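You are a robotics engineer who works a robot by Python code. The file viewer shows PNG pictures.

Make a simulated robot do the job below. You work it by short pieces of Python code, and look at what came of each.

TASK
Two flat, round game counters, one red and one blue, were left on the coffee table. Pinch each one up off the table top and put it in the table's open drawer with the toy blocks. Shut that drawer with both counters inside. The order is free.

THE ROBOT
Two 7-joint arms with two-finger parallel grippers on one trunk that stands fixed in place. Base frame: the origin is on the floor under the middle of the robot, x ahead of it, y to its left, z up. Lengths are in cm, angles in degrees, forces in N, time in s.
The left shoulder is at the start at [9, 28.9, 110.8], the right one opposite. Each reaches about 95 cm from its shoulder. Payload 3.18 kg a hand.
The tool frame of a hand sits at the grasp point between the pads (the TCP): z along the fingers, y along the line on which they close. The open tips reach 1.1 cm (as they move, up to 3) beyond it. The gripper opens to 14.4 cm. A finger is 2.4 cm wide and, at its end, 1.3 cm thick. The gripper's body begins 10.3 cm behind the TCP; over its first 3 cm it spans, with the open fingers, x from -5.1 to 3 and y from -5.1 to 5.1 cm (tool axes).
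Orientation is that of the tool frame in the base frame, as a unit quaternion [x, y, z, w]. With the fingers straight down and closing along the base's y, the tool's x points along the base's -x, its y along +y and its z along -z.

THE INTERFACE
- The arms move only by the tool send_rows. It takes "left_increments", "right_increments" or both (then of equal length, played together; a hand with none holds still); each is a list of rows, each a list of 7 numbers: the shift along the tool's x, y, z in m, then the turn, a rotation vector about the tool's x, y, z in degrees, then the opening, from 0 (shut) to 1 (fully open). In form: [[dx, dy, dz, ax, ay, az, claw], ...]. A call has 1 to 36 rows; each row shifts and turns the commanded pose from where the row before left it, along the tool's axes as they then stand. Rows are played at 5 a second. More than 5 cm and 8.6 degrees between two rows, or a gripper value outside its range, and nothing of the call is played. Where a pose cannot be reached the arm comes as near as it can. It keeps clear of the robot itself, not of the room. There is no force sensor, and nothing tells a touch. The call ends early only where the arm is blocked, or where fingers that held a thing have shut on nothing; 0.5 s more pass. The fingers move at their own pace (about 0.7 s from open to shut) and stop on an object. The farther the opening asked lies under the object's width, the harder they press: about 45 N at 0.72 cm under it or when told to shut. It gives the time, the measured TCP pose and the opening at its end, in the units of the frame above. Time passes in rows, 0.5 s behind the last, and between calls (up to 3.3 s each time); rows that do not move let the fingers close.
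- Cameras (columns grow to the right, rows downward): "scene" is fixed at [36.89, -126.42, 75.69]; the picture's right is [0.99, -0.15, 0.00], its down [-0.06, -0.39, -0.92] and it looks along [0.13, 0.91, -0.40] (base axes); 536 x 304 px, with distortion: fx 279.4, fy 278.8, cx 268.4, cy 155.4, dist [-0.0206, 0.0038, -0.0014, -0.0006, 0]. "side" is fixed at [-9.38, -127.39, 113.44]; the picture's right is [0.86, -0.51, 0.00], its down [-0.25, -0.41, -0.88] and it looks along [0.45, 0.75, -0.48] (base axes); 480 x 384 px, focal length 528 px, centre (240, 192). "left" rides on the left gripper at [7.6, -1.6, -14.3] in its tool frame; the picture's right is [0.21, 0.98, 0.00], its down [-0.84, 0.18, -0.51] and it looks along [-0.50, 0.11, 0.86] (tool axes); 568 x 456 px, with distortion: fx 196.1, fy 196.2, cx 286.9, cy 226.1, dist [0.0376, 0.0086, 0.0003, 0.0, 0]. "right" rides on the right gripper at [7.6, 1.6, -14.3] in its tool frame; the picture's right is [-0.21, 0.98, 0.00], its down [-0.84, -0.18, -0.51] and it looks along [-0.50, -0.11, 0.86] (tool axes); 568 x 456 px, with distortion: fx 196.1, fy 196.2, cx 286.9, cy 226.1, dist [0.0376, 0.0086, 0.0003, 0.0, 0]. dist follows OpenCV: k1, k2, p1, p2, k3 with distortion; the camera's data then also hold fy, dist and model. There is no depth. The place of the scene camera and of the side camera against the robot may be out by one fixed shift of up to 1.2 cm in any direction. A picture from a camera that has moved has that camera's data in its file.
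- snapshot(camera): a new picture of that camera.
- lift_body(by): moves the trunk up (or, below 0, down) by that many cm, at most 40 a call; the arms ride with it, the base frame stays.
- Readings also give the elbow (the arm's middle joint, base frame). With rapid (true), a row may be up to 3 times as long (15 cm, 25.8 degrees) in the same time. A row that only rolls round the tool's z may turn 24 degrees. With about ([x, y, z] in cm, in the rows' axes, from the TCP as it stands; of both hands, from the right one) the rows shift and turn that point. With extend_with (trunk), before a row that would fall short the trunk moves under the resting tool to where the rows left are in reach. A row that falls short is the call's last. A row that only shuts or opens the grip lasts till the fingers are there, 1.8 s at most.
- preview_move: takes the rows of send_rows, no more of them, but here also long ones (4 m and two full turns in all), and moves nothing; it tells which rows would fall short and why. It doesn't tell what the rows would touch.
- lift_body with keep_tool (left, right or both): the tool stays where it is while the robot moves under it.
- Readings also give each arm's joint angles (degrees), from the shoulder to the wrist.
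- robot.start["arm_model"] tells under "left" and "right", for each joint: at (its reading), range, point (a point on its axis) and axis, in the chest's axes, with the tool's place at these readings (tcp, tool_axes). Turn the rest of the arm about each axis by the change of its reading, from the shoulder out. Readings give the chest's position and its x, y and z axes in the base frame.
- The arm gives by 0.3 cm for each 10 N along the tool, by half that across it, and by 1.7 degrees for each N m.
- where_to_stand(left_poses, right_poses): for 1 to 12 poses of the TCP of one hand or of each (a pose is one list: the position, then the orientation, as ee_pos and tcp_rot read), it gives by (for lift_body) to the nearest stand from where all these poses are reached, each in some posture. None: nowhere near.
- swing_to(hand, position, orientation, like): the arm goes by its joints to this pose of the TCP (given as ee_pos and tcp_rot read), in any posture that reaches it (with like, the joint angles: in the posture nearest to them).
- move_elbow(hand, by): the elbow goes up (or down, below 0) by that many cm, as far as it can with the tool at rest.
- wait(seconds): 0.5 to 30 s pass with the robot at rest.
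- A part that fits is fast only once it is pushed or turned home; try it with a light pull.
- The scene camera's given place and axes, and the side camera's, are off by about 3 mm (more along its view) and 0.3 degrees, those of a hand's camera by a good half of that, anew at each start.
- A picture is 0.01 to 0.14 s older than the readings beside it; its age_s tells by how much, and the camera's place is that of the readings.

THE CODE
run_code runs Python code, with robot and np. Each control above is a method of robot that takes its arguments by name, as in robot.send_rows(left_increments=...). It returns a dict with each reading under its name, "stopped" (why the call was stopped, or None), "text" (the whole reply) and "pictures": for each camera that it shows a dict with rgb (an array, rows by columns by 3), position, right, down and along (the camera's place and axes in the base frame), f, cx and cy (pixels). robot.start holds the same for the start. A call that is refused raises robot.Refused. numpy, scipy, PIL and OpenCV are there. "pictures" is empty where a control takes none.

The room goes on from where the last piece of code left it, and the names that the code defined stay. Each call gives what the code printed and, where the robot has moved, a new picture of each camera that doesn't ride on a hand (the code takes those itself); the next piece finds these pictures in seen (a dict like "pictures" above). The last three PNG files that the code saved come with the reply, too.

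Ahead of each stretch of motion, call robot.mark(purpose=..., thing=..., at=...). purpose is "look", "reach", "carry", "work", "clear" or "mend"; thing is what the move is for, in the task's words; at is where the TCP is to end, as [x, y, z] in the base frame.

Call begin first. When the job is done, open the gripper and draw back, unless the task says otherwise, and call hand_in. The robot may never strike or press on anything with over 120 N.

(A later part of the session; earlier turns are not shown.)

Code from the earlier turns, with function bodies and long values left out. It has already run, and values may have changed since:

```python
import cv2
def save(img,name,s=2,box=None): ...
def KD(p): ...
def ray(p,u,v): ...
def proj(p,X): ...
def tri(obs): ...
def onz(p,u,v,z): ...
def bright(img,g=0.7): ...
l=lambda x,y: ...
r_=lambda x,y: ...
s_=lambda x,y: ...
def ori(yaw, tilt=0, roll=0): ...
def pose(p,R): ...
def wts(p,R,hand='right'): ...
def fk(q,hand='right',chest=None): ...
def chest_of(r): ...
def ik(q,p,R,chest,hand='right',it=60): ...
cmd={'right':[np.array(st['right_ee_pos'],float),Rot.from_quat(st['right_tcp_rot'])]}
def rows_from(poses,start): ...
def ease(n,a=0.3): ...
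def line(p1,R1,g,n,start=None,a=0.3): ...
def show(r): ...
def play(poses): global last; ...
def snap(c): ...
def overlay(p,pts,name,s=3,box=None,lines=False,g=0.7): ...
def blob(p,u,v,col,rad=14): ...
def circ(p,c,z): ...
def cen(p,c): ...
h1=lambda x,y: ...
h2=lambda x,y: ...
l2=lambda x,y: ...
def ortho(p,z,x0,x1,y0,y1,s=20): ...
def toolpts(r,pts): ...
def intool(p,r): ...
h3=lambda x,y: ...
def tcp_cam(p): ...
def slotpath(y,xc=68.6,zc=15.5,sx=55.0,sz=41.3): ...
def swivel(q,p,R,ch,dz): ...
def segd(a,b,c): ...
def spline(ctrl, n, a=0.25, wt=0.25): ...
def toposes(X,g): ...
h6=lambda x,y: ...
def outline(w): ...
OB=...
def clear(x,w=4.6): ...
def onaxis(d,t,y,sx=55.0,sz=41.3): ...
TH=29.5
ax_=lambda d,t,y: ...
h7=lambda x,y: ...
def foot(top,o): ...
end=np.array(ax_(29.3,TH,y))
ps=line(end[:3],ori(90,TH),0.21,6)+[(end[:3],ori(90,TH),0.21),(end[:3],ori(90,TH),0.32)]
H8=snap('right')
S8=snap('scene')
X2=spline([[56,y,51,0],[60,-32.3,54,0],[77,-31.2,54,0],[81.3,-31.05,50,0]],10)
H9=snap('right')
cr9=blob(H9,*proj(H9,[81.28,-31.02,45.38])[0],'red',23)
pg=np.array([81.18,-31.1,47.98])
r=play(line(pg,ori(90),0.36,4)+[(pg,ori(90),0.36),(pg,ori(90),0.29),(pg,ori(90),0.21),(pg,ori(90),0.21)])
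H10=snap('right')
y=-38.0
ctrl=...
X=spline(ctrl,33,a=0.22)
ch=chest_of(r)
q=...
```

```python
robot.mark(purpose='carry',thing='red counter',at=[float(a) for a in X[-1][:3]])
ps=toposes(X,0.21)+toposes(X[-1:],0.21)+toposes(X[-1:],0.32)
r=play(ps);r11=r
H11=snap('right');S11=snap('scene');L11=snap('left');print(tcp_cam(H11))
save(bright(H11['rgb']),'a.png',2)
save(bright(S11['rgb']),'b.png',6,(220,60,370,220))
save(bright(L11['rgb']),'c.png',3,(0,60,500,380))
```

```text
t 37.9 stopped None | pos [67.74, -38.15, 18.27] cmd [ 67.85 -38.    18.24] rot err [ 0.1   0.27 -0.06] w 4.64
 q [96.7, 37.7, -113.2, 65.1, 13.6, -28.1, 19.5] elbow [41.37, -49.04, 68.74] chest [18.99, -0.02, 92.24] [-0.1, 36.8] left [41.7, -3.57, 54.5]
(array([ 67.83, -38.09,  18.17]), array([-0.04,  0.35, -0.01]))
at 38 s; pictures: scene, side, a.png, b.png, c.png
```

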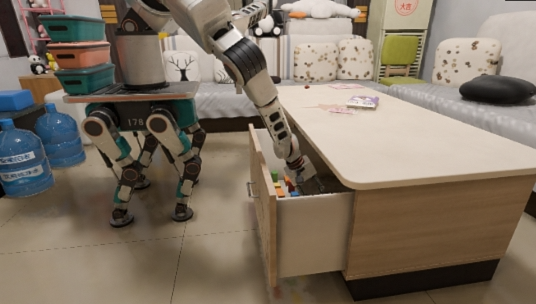

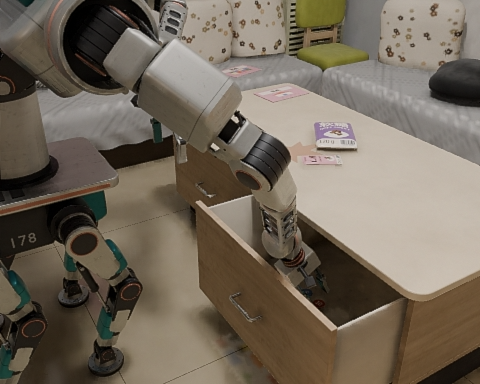

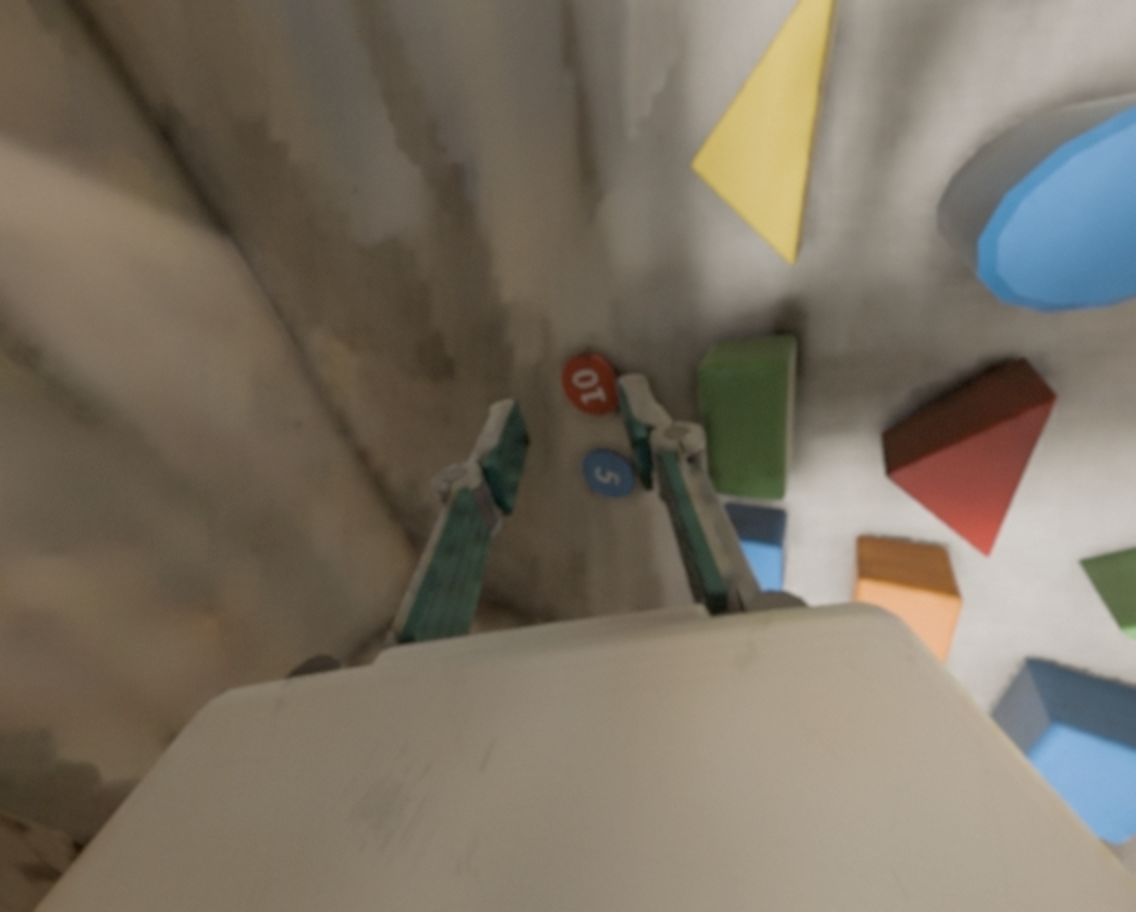

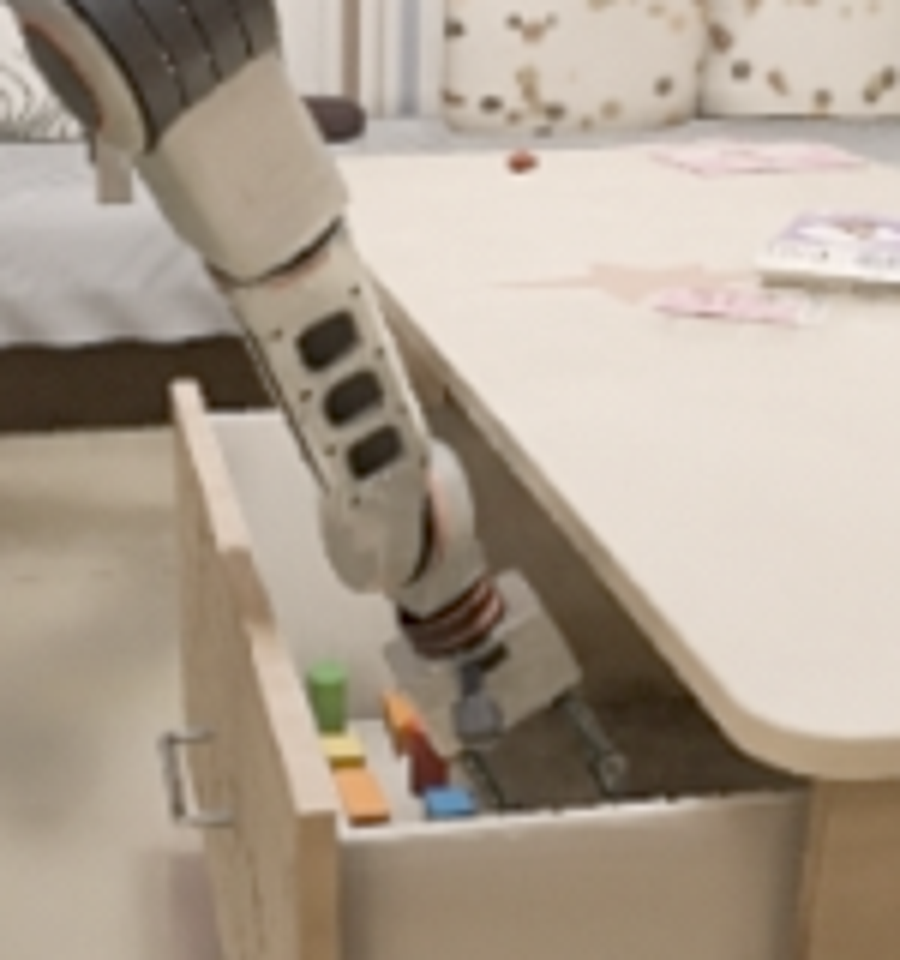

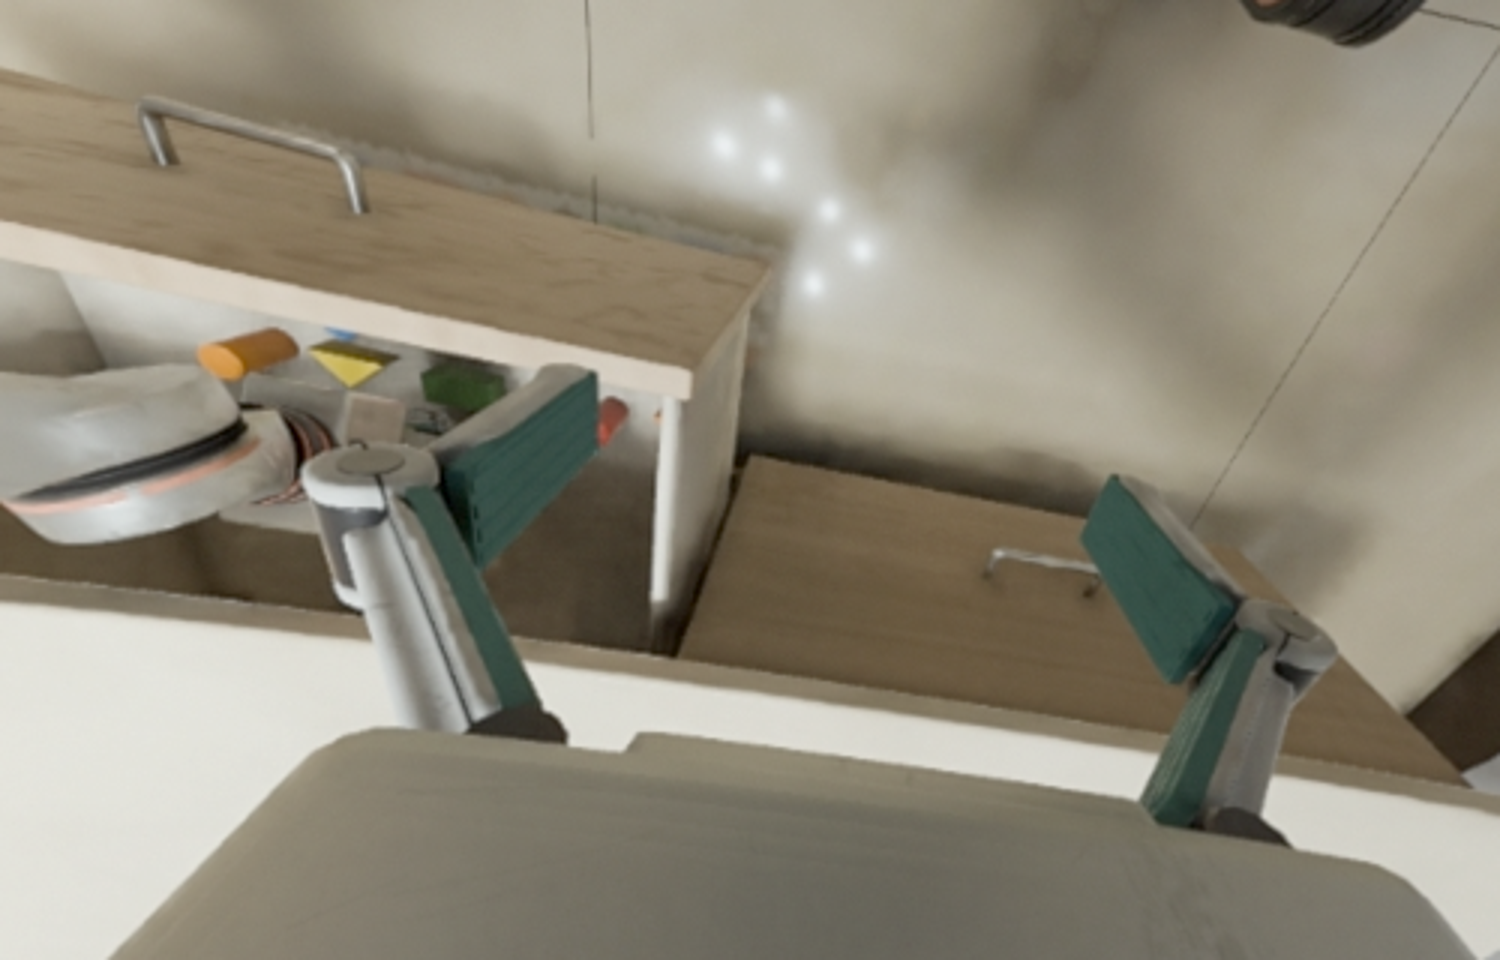

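```python
for z in (9.5,10):print(onz(*l2(625,529),z),onz(*l2(642,372),z),onz(*l(1293,607),z),onz(*l(1322,345),z))
print(onz(*l2(283,277),25),onz(*l2(121,236),25),onz(*l2(830,611),25))
OB2=dict(OB);OB['handle']=(41.6,45.1,24.3,25.7)
def tip(x,z,t,yy): return [x-3*np.sin(np.radians(t)),yy,z+3*np.cos(np.radians(t)),t]
TP=44
ctrlA=[ax_(29.5,TH,y),ax_(15,TH,y),ax_(3,TH,-40),tip(52.5,45,TH+1,-41)]
ctrlB=[tip(52.5,45,TH+1,-41),tip(40,46,38,-41),tip(39.5,35,TP,-41),tip(42.7,32,TP,-41)]
ctrl=[ax_(29.5,TH,y),ax_(15,TH,y),ax_(3,TH,-40),tip(52.5,45.3,TH,-41),tip(39.5,45.3,38,-41),tip(39.5,35,TP,-41),tip(42.7,32,TP,-41)]
X=spline(ctrl,30,a=0.18)
q=np.array(r['right_joint angles']);ch=chest_of(r)
for i,x in enumerate(X):
    q,e=ik(q,x[:3],ori(90,x[3]),ch);tt,T,pts,ax=fk(q,'right',ch)
    print(x.round(1),q.round(0),pts[3].round(0),pts[5].round(0),min(clear(x,4.6 if i<12 else 0).items(),key=lambda a:a[1]))
xe=np.array(tip(64.1,32,TP,-41));print(clear(xe,0))
for s in np.linspace(0,1,5):
    x=X[-1]*(1-s)+s*xe;q,e=ik(q,x[:3],ori(90,x[3]),ch);print(q.round(0),fk(q,'right',ch)[2][3].round(0))
print(robot.preview_move(right_increments=rows_from(toposes(list(X)+[xe],0.0),cmd['right']))['text'])
```

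```text
[ 65.32 -11.04   9.5 ] [ 45.19 -11.47   9.5 ] [ 65.39 -10.63   9.5 ] [ 45.02 -11.25   9.5 ]
[ 65.06 -10.99  10.  ] [ 45.1  -11.41  10.  ] [ 65.19 -10.59  10.  ] [ 44.95 -11.21  10.  ]
[ 41.82 -36.54  25.  ] [ 41.98 -46.14  25.  ] [62.4  13.61 25.  ]
[ 67.7 -38.   18.5  29.5] [  97.   38. -113.   66.   13.  -29.   20.] [ 42. -49.  69.] [ 55. -38.  40.] ('floor', 0.9)
[ 67.3 -38.   19.2  29.5] [  97.   40. -113.   69.   14.  -30.   20.] [ 41. -50.  70.] [ 55. -38.  41.] ('blocks', 1.1)
[ 66.7 -38.   20.3  29.5] [  98.   42. -113.   73.   14.  -33.   20.] [ 41. -51.  70.] [ 54. -38.  42.] ('blocks', 1.2)
[ 65.9 -38.   21.7  29.5] [  99.   44. -113.   78.   15.  -35.   20.] [ 41. -52.  71.] [ 54. -38.  44.] ('blocks', 1.4)
[ 64.9 -38.1  23.5  29.5] [ 100.   47. -113.   84.   16.  -39.   21.] [ 40. -54.  73.] [ 53. -38.  45.] ('panel', 2.1)
[ 63.7 -38.1  25.6  29.5] [ 101.   51. -113.   90.   17.  -42.   21.] [ 39. -55.  74.] [ 51. -38.  47.] ('top', 2.2)
[ 62.5 -38.2  27.6  29.5] [ 103.   54. -113.   95.   18.  -45.   21.] [ 38. -57.  75.] [ 50. -38.  49.] ('top', 2.2)
[ 61.4 -38.3  29.7  29.5] [ 104.   57. -114.  101.   19.  -48.   20.] [ 38. -58.  77.] [ 49. -38.  52.] ('top', 2.2)
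[ 60.2 -38.4  31.7  29.5] [ 105.   60. -114.  106.   20.  -50.   20.] [ 37. -59.  78.] [ 48. -38.  54.] ('panel', 2.4)
[ 59.1 -38.6  33.8  29.5] [ 106.   63. -114.  111.   21.  -52.   19.] [ 35. -60.  79.] [ 47. -39.  56.] ('panel', 2.4)
[ 57.9 -38.9  35.8  29.5] [ 108.   66. -114.  115.   22.  -54.   19.] [ 34. -61.  80.] [ 46. -39.  58.] ('panel', 2.6)
[ 56.8 -39.3  37.8  29.5] [ 109.   70. -115.  120.   23.  -56.   18.] [ 33. -62.  82.] [ 44. -39.  60.] ('panel', 2.8)
[ 55.6 -39.7  39.8  29.5] [ 110.   73. -115.  124.   24.  -57.   16.] [ 31. -63.  83.] [ 43. -40.  62.] ('panel', 4.4)
[ 54.5 -40.1  41.9  29.5] [ 112.   77. -115.  128.   26.  -58.   15.] [ 29. -64.  84.] [ 42. -40.  64.] ('panel', 5.2)
[ 53.3 -40.4  43.9  29.5] [ 113.   80. -115.  132.   27.  -59.   13.] [ 28. -64.  85.] [ 41. -40.  66.] ('panel', 5.7)
[ 52.  -40.7  45.8  29.7] [ 114.   84. -115.  136.   28.  -60.   11.] [ 26. -65.  87.] [ 40. -41.  68.] ('panel', 5.8)
[ 50.  -40.9  47.   30.5] [ 113.   88. -116.  139.   25.  -60.   12.] [ 23. -65.  88.] [ 37. -41.  69.] ('panel', 5.0)
[ 47.7 -41.   47.6  31.7] [ 111.   91. -117.  142.   18.  -60.   14.] [ 22. -65.  88.] [ 35. -41.  69.] ('panel', 4.3)
[ 45.4 -41.   47.8  33.1] [ 108.   93. -120.  144.   10.  -60.   18.] [ 20. -65.  89.] [ 32. -41.  69.] ('panel', 4.2)
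[ 43.1 -41.   47.7  34.6] [ 106.   95. -124.  144.    1.  -61.   23.] [ 19. -65.  90.] [ 29. -42.  68.] ('panel', 4.4)
[ 40.8 -41.   47.2  36.3] [ 103.   95. -128.  144.  -10.  -63.   30.] [ 19. -65.  90.] [ 26. -42.  67.] ('panel', 5.1)
[ 38.9 -41.   46.   38.2] [ 101.   93. -133.  144.  -19.  -66.   39.] [ 19. -65.  89.] [ 23. -41.  66.] ('panel', 5.3)
[ 37.7 -41.   44.   40. ] [  98.   88. -136.  140.  -25.  -72.   47.] [ 21. -65.  87.] [ 22. -41.  63.] ('panel', 4.9)
[ 37.5 -41.   41.7  41.4] [  96.   83. -137.  135.  -26.  -77.   54.] [ 24. -65.  84.] [ 21. -41.  61.] ('panel', 4.6)
[ 37.8 -41.   39.4  42.6] [  94.   78. -137.  131.  -26.  -80.   59.] [ 25. -64.  82.] [ 21. -41.  58.] ('panel', 4.3)
[ 38.4 -41.   37.4  43.4] [  93.   74. -136.  127.  -26.  -81.   62.] [ 27. -63.  80.] [ 21. -41.  56.] ('panel', 3.7)
[ 39.1 -41.   35.9  43.8] [  92.   72. -136.  124.  -25.  -82.   64.] [ 28. -63.  79.] [ 22. -41.  54.] ('panel', 2.9)
[ 39.9 -41.   35.   44. ] [  92.   70. -135.  122.  -25.  -81.   65.] [ 28. -62.  78.] [ 22. -41.  53.] ('panel', 2.2)
[ 40.4 -41.   34.4  44. ] [  92.   69. -135.  121.  -24.  -81.   65.] [ 29. -62.  78.] [ 23. -41.  52.] ('panel', 1.7)
[ 40.6 -41.   34.2  44. ] [  92.   69. -135.  120.  -24.  -80.   65.] [ 29. -62.  78.] [ 23. -41.  52.] ('panel', 1.4)
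{'panel': 1.6, 'wall': 2.2, 'top': 2.7, 'rail': 3.9, 'blocks': 14.9, 'floor': 17.9, 'handle': 13.7}
[  92.   69. -135.  120.  -24.  -80.   65.] [ 29. -62.  78.]
[  98.   68. -133.  119.  -20.  -74.   60.] [ 31. -62.  79.]
[ 104.   66. -132.  116.  -16.  -67.   56.] [ 33. -61.  79.]
[ 109.   64. -131.  112.  -11.  -62.   52.] [ 35. -60.  79.]
[ 113.   60. -130.  106.   -7.  -56.   49.] [ 37. -59.  80.]
right hand would fall short: row 19, 20, 21, 22 (row 19: joint 4 at its end (1 is at the shoulder); short by 0.8 cm and 0.0 degrees; another posture of the arm reaches the last pose; with extend_with the robot looks for a place from which the rows are in reach)
at 38 s; pictures: scene, side
```

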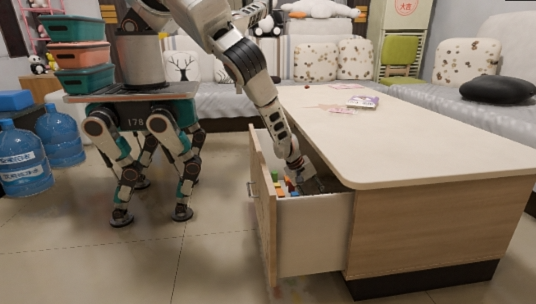

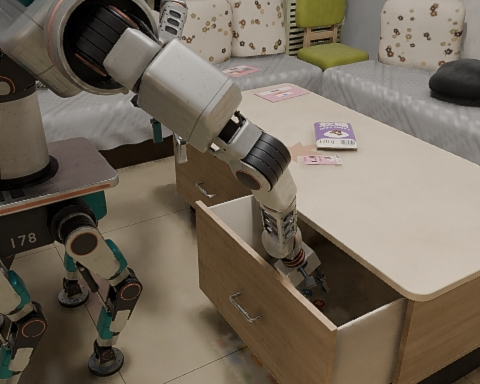

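```python
YP=-46.5
top=tip(53,44,TH,-43)
XA=spline([ax_(29.5,TH,y),ax_(20,TH,y),ax_(5,TH,-40),top],15)
XB=spline([top,tip(47,44,TH,-46.5),tip(40.3,43.6,33,YP-.5),tip(40.3,35,TP,YP),tip(43.2,32,TP,YP)],13)
print({k:min(clear(x)[k] for x in XA) for k in OB});print([min(clear(x,4.6 if i<4 else 0).values()) for i,x in enumerate(XB)])
q=np.array(r11['right_joint angles']);qs=[]
for x in list(XA)+list(XB):
    q,e=ik(q,x[:3],ori(90,x[3]),ch);qs.append(q)
print(np.max(qs,0).round(0),np.min(qs,0).round(0))
xe=np.array([62.9,YP,XB[-1][2],TP])
pv=robot.preview_move(right_increments=rows_from(toposes(XA,0.32)+toposes(list(XB)+[xe],0.0),cmd['right']))['text'];print(pv)
assert pv=='every row is in reach'
robot.mark(purpose='clear',thing='red counter',at=[float(a) for a in XA[-1][:3]])
r=play(toposes(XA,0.32))
assert r['stopped'] is None and np.linalg.norm(np.array(r['right_ee_pos'])-cmd['right'][0])<0.6
H12=snap('right');save(bright(H12['rgb']),'a.png',2)
robot.mark(purpose='reach',thing='drawer',at=[float(a) for a in XB[-1][:3]])
r=play(toposes(XB,0.0))
H13=snap('right');S13=snap('scene');save(bright(H13['rgb']),'b.png',2);save(bright(S13['rgb']),'c.png',6,(190,60,370,220))
```

```text
{'panel': 2.0, 'wall': 2.0, 'top': 1.8, 'rail': 3.0, 'blocks': 1.1, 'floor': 1.1, 'handle': 11.0}
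[3.2, 2.4, 1.9, 2.1, 3.2, 4.2, 4.0, 3.7, 3.6, 3.0, 2.1, 1.3, 0.9]
[ 116.  104. -113.  139.   29.  -29.   70.] [  97.   39. -147.   67.  -34.  -73.    4.]
every row is in reach
t 41.4 stopped None | pos [51.62, -43.0, 46.48] cmd [ 51.52 -43.    46.61] rot err [0.08 0.25 0.02] w 4.64
 q [111.8, 88.8, -111.5, 135.4, 29.7, -55.5, 5.0] elbow [23.08, -65.38, 87.81] chest [19.24, 0.08, 92.26] [-0.1, 36.8] left [41.7, -3.57, 54.49]
t 44.5 stopped None | pos [41.24, -46.75, 34.03] cmd [ 41.12 -46.5   34.16] rot err [ 0.06  0.01 -0.15] w 0.0
 q [84.3, 77.5, -122.9, 115.8, -34.7, -66.5, 63.5] elbow [24.73, -63.74, 81.07] chest [19.25, 0.08, 92.25] [-0.1, 36.8] left [41.71, -3.57, 54.5]
at 45 s; pictures: scene, side, a.png, b.png, c.png
```

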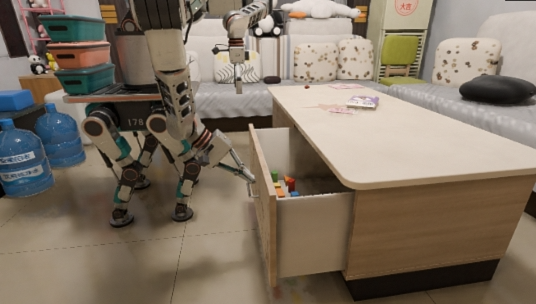

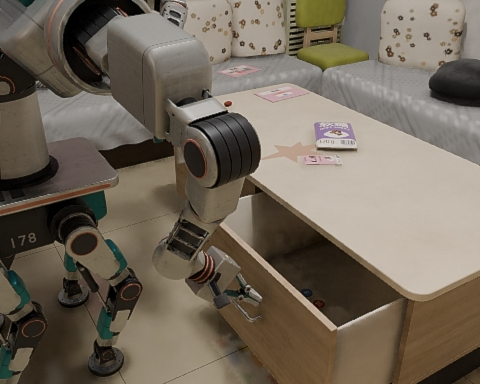

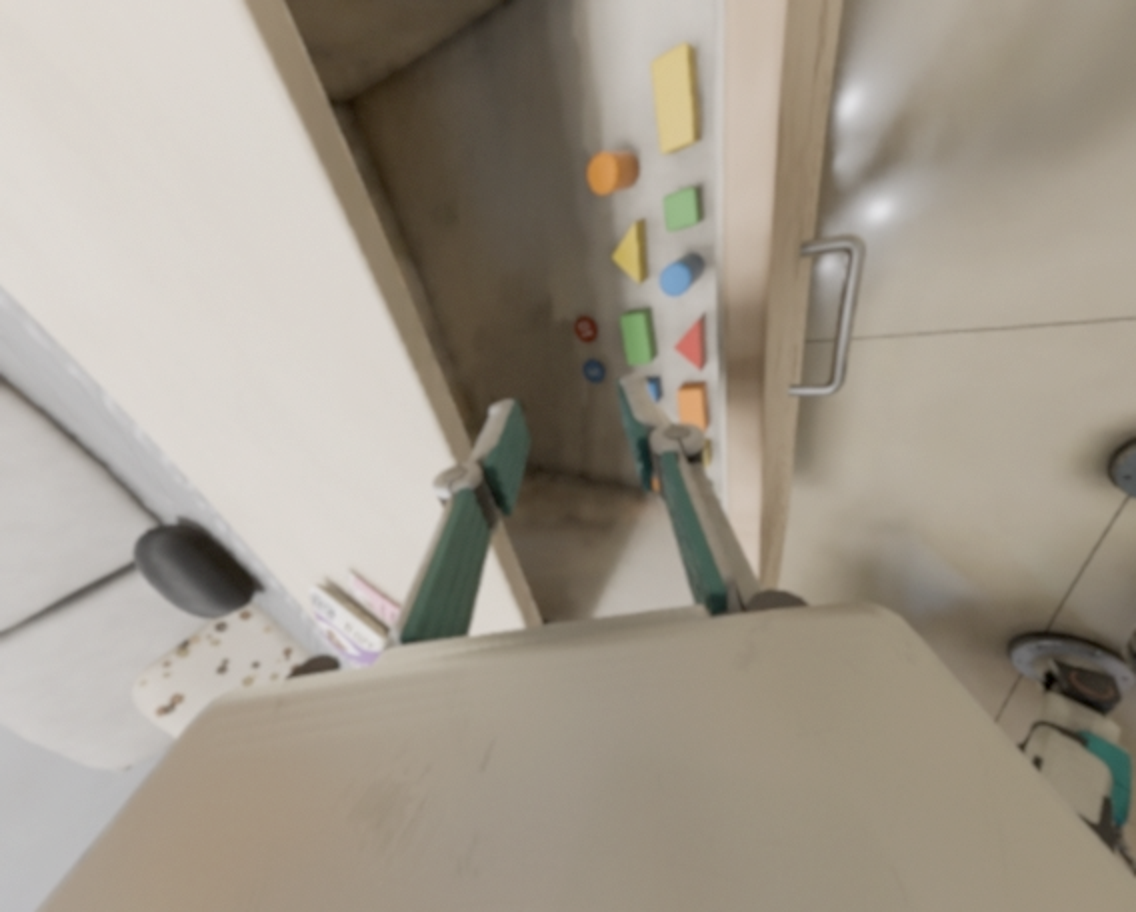

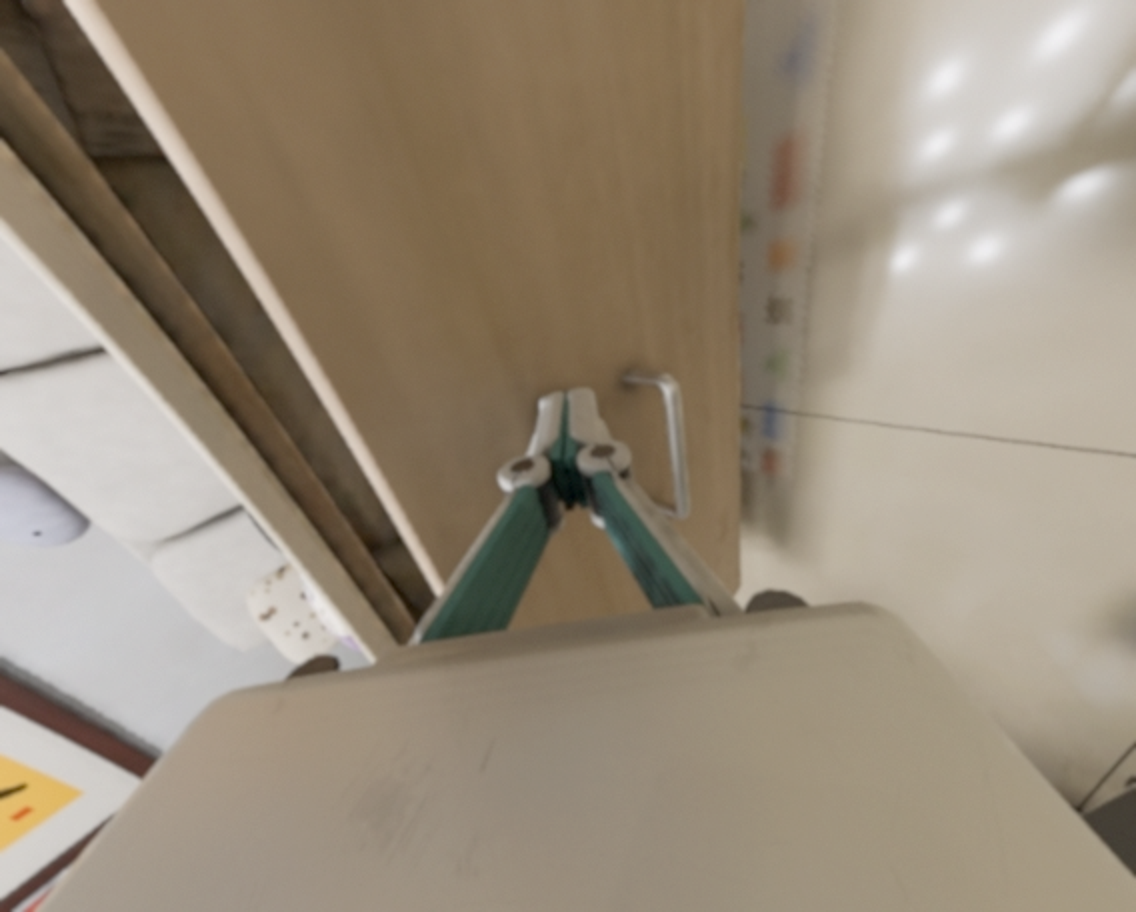

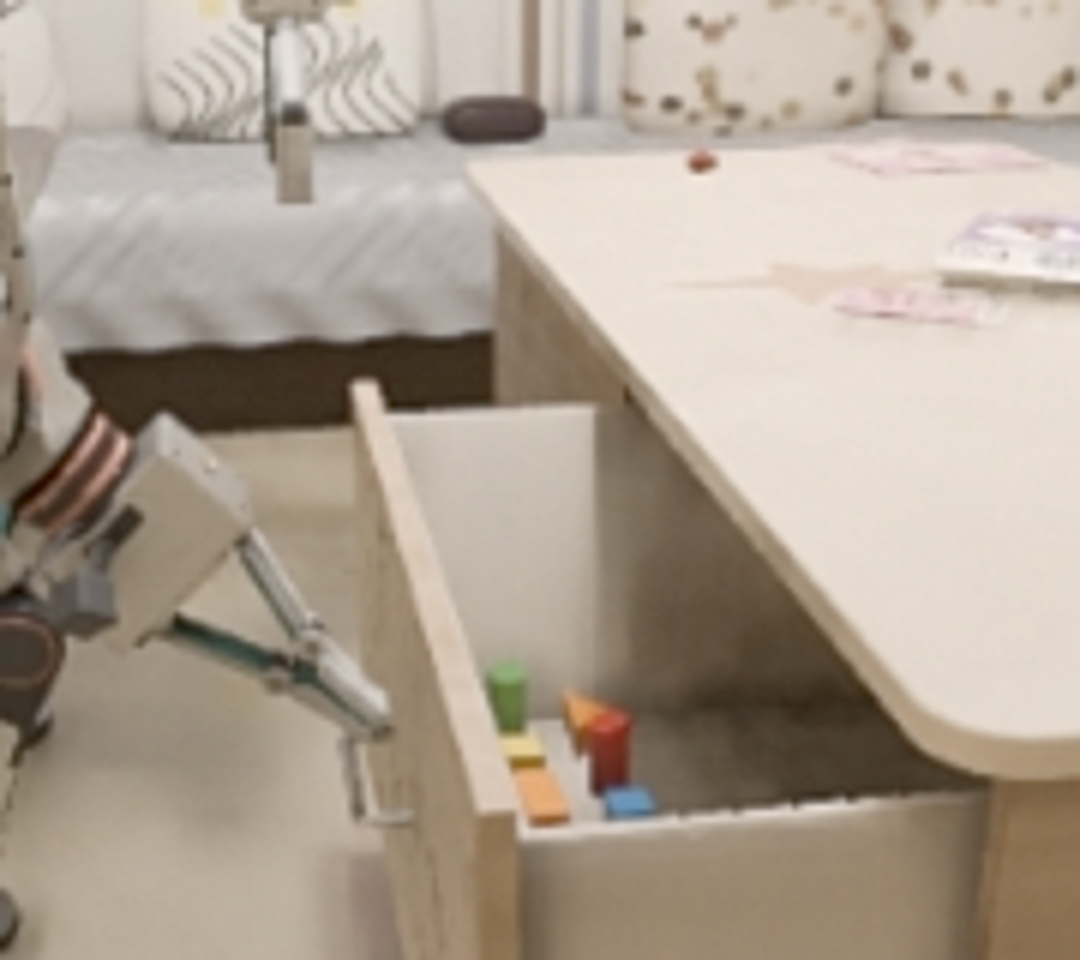

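```python
xe=np.array([62.75,YP,XB[-1][2],TP]);print(clear(xe,0)['top'])
robot.mark(purpose='work',thing='drawer',at=[float(a) for a in xe[:3]])
r=play(line(xe[:3],ori(90,TP),0.0,27,a=0.35))
H14=snap('right');S14=snap('scene');L14=snap('left');print(tcp_cam(H14))
save(bright(H14['rgb']),'a.png',2);save(bright(S14['rgb']),'b.png',5,(220,60,400,304));save(bright(L14['rgb']),'c.png',3,(0,60,500,380))
```

```text
2.0
t 50.3 stopped None | pos [62.13, -46.6, 34.02] cmd [ 62.75 -46.5   34.16] rot err [ 0.03  0.34 -0.08] w 0.0
 q [103.3, 67.9, -116.0, 102.2, -13.1, -43.5, 41.1] elbow [32.75, -61.27, 79.78] chest [19.02, 0.04, 92.25] [-0.1, 36.8] left [41.68, -3.57, 54.51]
(array([ 62.26, -46.57,  34.12]), array([-0.04,  0.44, -0.16]))
at 50 s; pictures: scene, side, a.png, b.png, c.png
```

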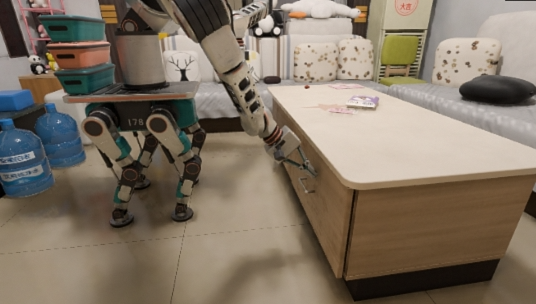

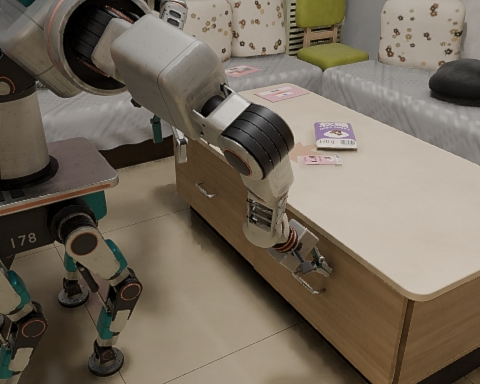

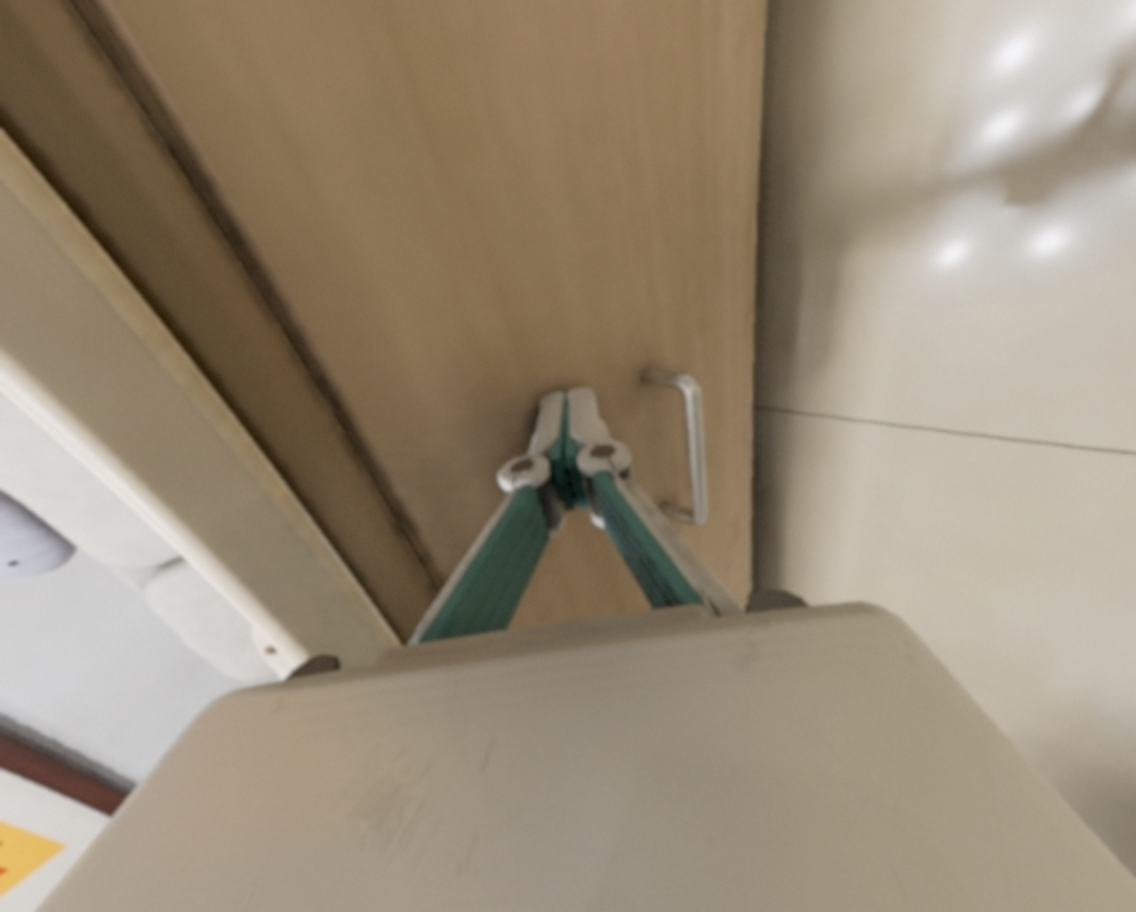

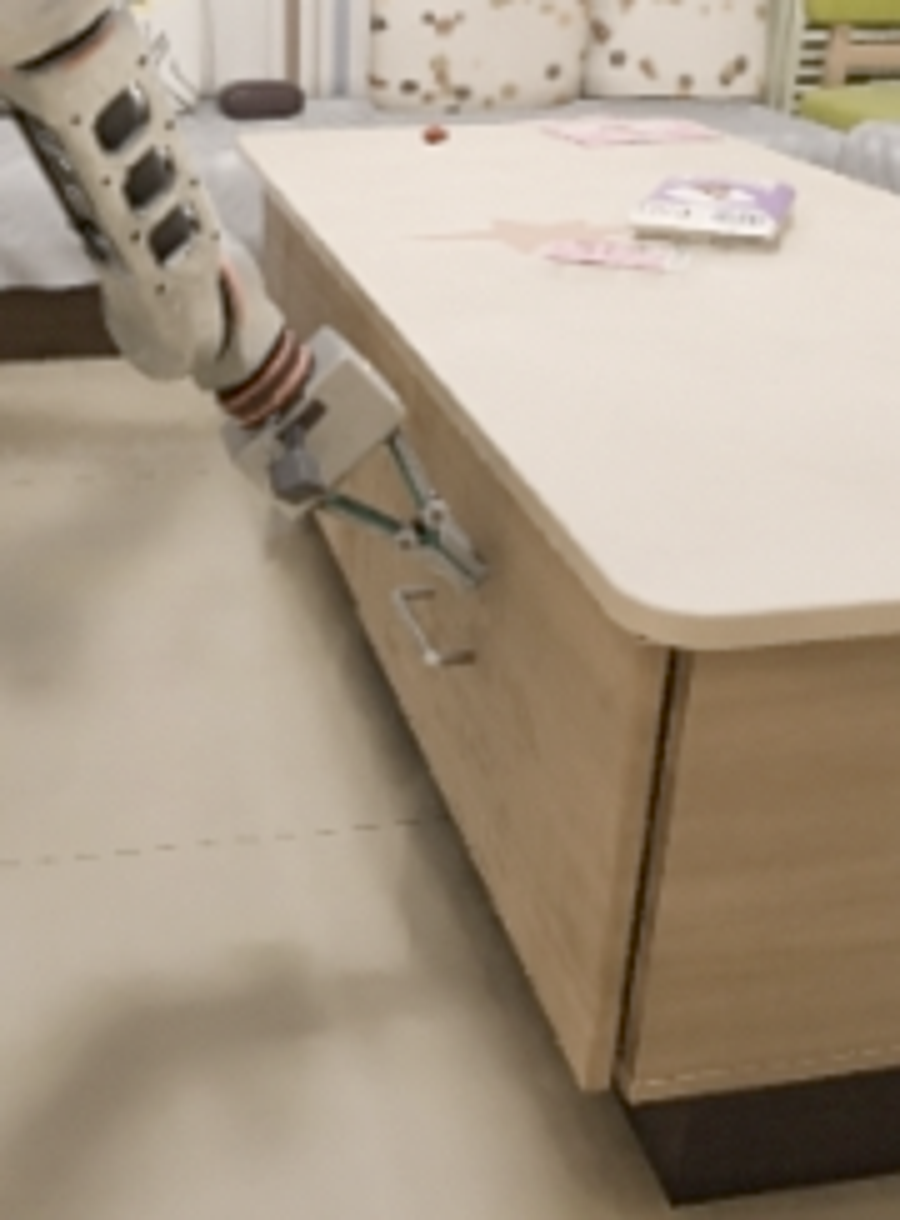

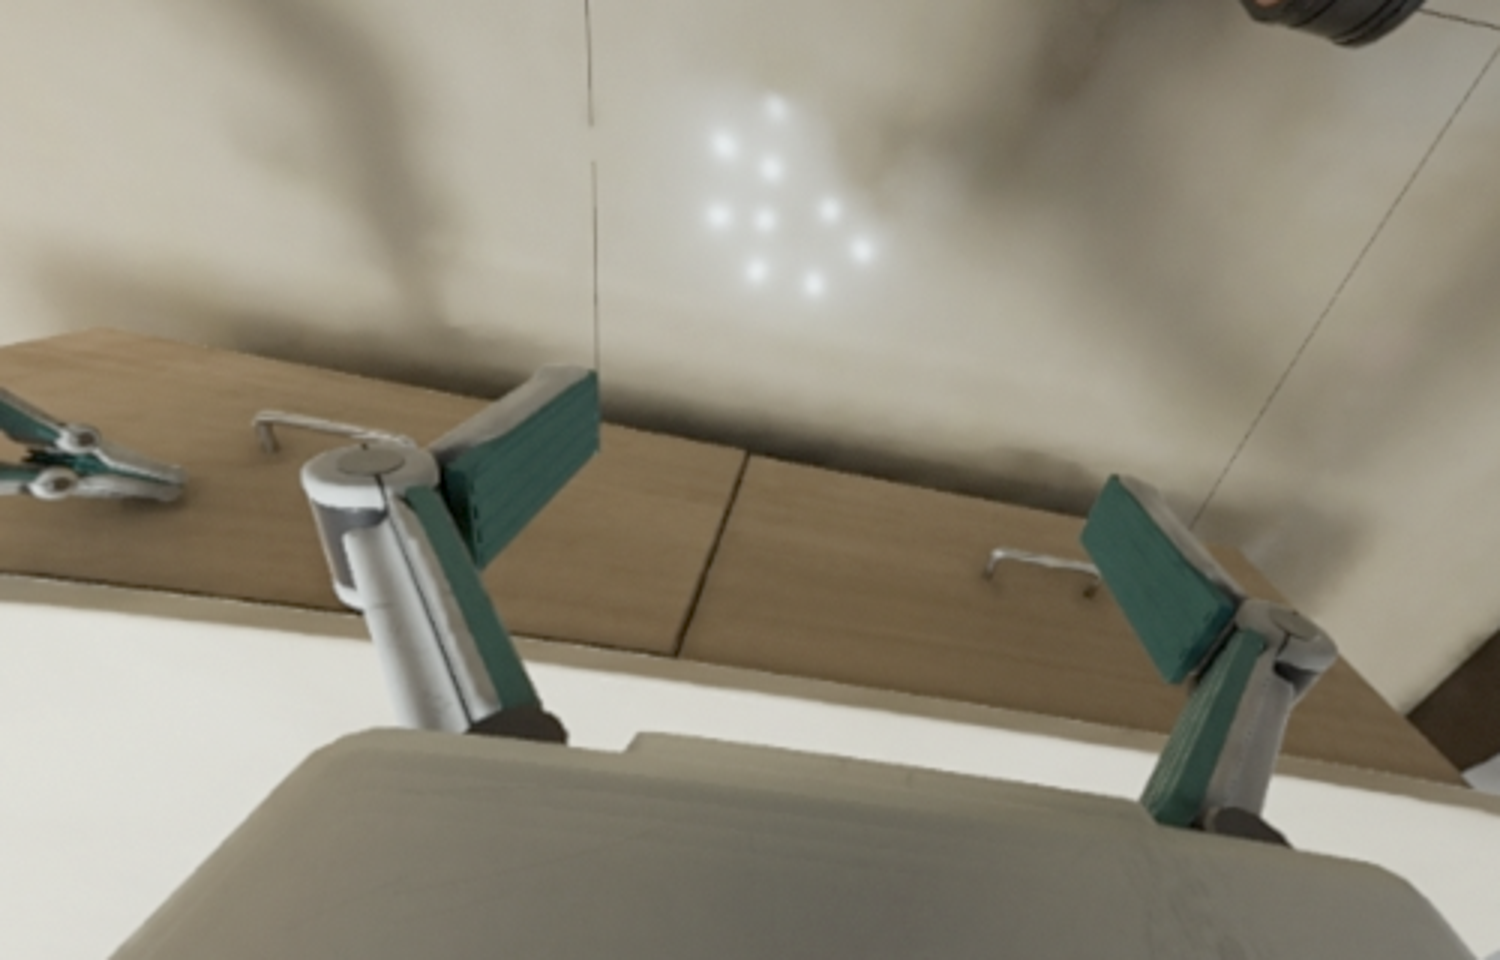

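```python
def edge_x(p,ys,z=9.8):
    xs=np.arange(62.5,68,0.05);im=p['rgb'].astype(np.float32);f=im[...,0]
    pr=0
    for yy in ys:
        uv=(proj(p,np.c_[xs,np.full(len(xs),yy),np.full(len(xs),z)])-0.5).astype(np.float32)
        pr=pr+cv2.remap(f,uv[None,:,0],uv[None,:,1],cv2.INTER_LINEAR)[0]/len(ys)
    g=np.gradient(pr);i=g.argmax();w=np.clip(g-0.4*g[i],0,None);return round(float((w*xs).sum()/w.sum()),2)
def steps(p): print([(a,edge_x(p,np.arange(a,a+3,0.2))) for a in (-27,-23,-19,-15,-10,-6,-2,2,6)])
steps(L14)
save(bright(L14['rgb']),'a.png',12,(205,190,305,240))
save(bright(S14['rgb']),'b.png',12,(320,180,380,290))
```

```text
[(-27, 64.57), (-23, 64.64), (-19, 64.63), (-15, 64.59), (-10, 65.03), (-6, 65.03), (-2, 65.07), (2, 65.03), (6, 65.05)]
at 50 s; pictures: a.png, b.png
```

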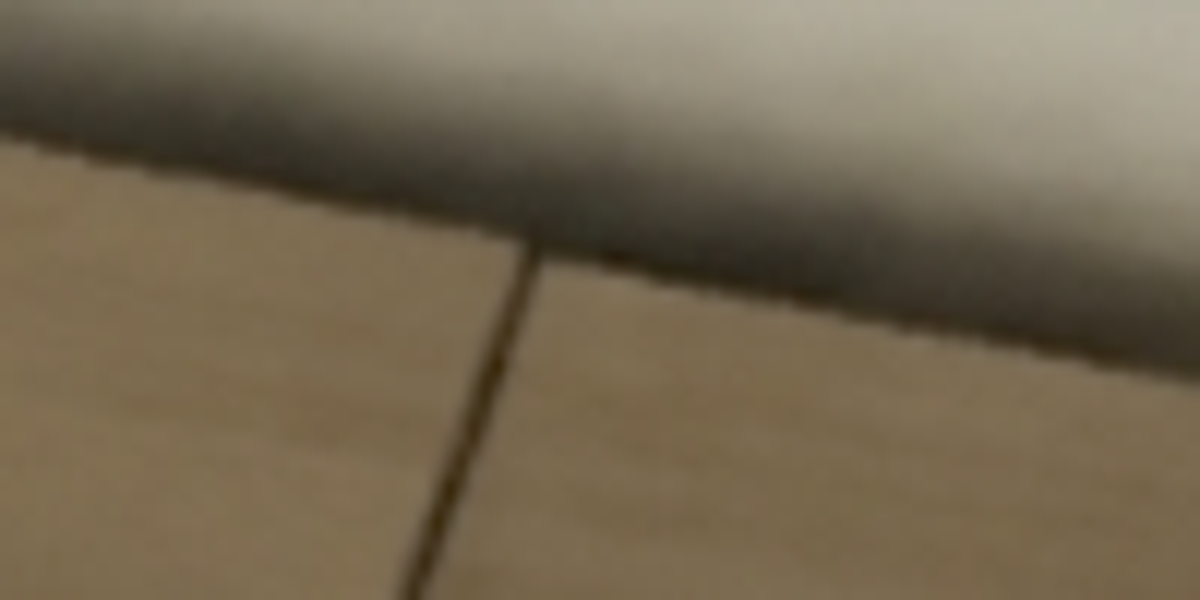

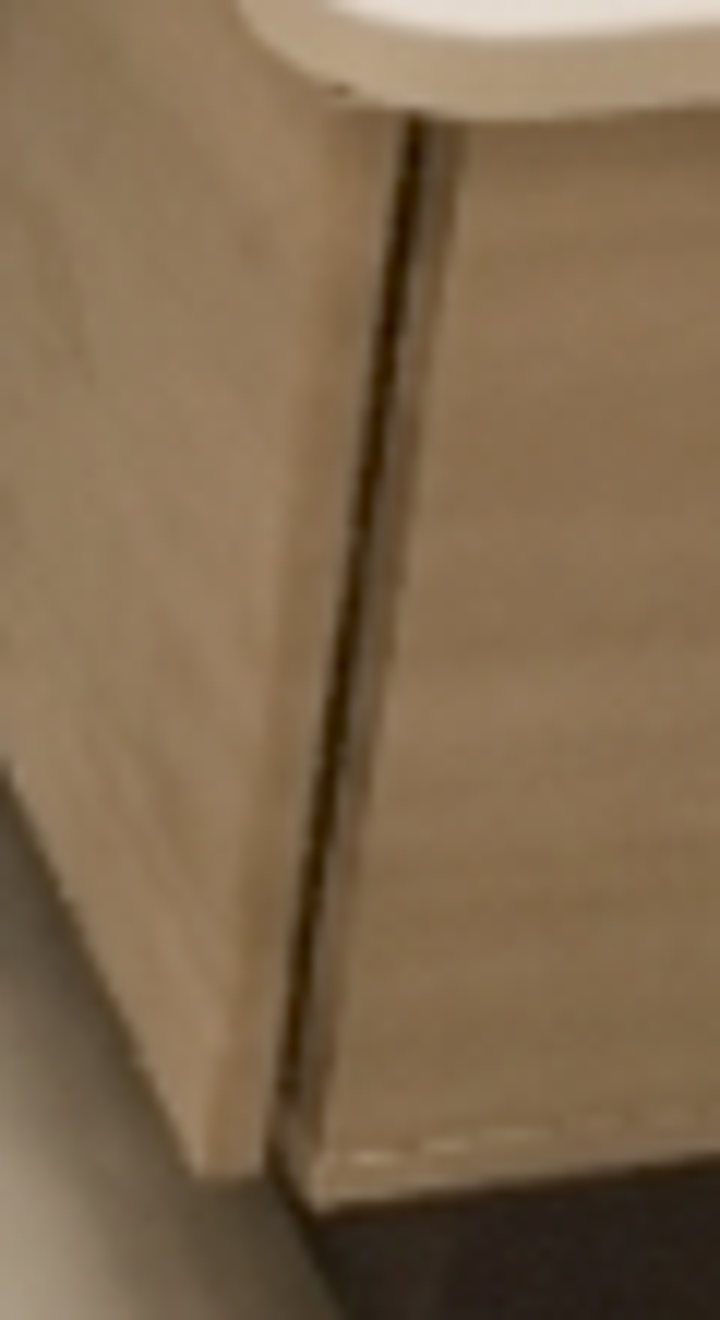

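```python
xe=np.array([63.35,YP,XB[-1][2],TP])
robot.mark(purpose='work',thing='drawer',at=[float(a) for a in xe[:3]])
r=play(line(xe[:3],ori(90,TP),0.0,3))
L15=snap('left');steps(L15);print(tcp_cam(snap('right')))
save(bright(L15['rgb']),'a.png',12,(205,190,305,240))
```

```text
t 51.0 stopped None | pos [62.58, -46.56, 34.0] cmd [ 63.35 -46.5   34.16] rot err [ 0.06  0.52 -0.15] w 0.0
 q [103.6, 67.6, -115.9, 101.7, -12.5, -43.1, 40.6] elbow [32.92, -61.17, 79.66] chest [19.0, 0.05, 92.26] [-0.1, 36.8] left [41.68, -3.56, 54.52]
[(-27, 65.17), (-23, 65.19), (-19, 65.21), (-15, 65.19), (-10, 65.19), (-6, 65.25), (-2, 65.27), (2, 65.25), (6, 65.32)]
(array([ 62.65, -46.58,  34.03]), array([-0.05,  0.53, -0.19]))
at 51 s; pictures: scene, side, a.png
```

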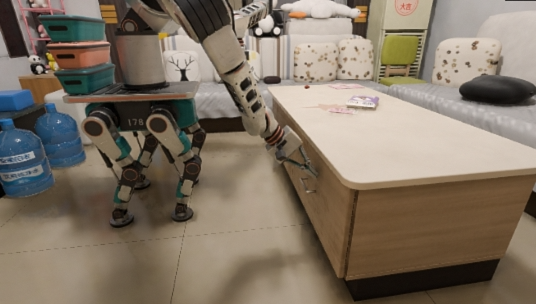

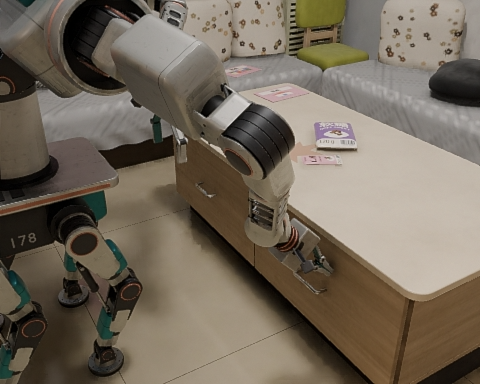

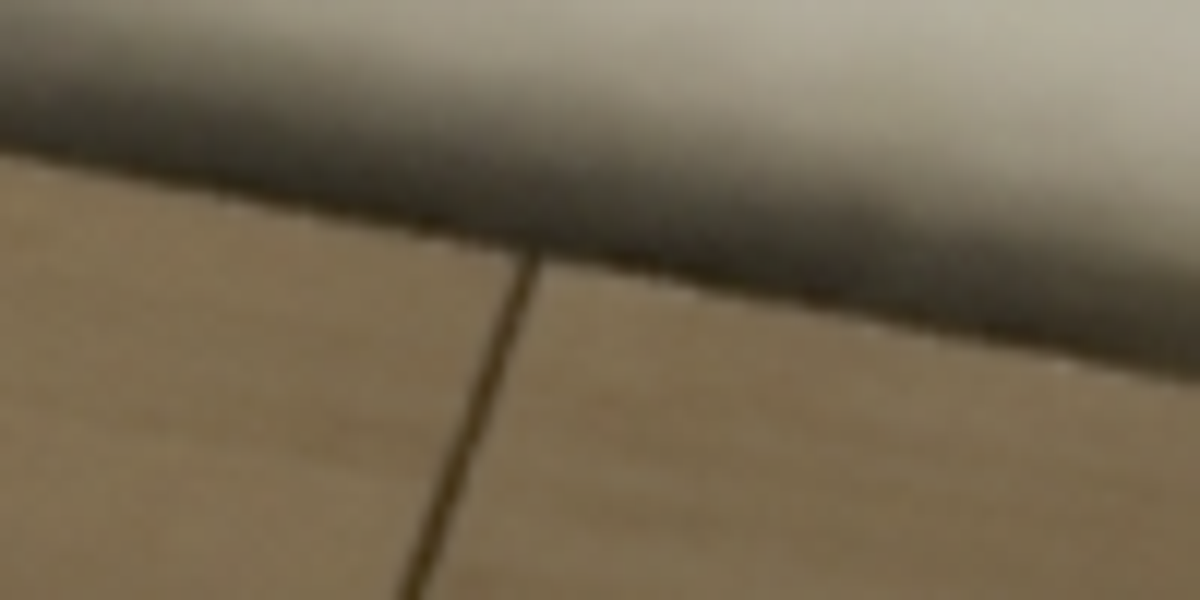

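```python
ps=line([46,YP,41],ori(90,TP),0.0,9)
ps=[(p,R,1.0 if p[0]<52 else 0.0) for p,R,g in ps]
pv=robot.preview_move(right_increments=rows_from(ps,cmd['right']))['text'];print(pv);assert pv=='every row is in reach'
robot.mark(purpose='clear',thing='drawer',at=[46,YP,41])
r=play(ps)
L16=snap('left');steps(L16)
save(snap('scene')['rgb'],'a.png',2.5);save(snap('side')['rgb'],'b.png',2.5)
```

```text
every row is in reach
t 53.3 stopped None | pos [45.82, -46.42, 41.07] cmd [ 46.  -46.5  41. ] rot err [-0.19 -0.1  -0.17] w 14.35
 q [92.5, 87.2, -119.1, 126.8, -27.1, -57.4, 47.9] elbow [22.55, -65.38, 86.34] chest [19.08, -0.05, 92.23] [-0.1, 36.8] left [41.7, -3.57, 54.49]
[(-27, 65.17), (-23, 65.19), (-19, 65.23), (-15, 65.21), (-10, 65.22), (-6, 65.26), (-2, 65.28), (2, 65.25), (6, 65.33)]
at 53 s; pictures: scene, side, a.png, b.png
```

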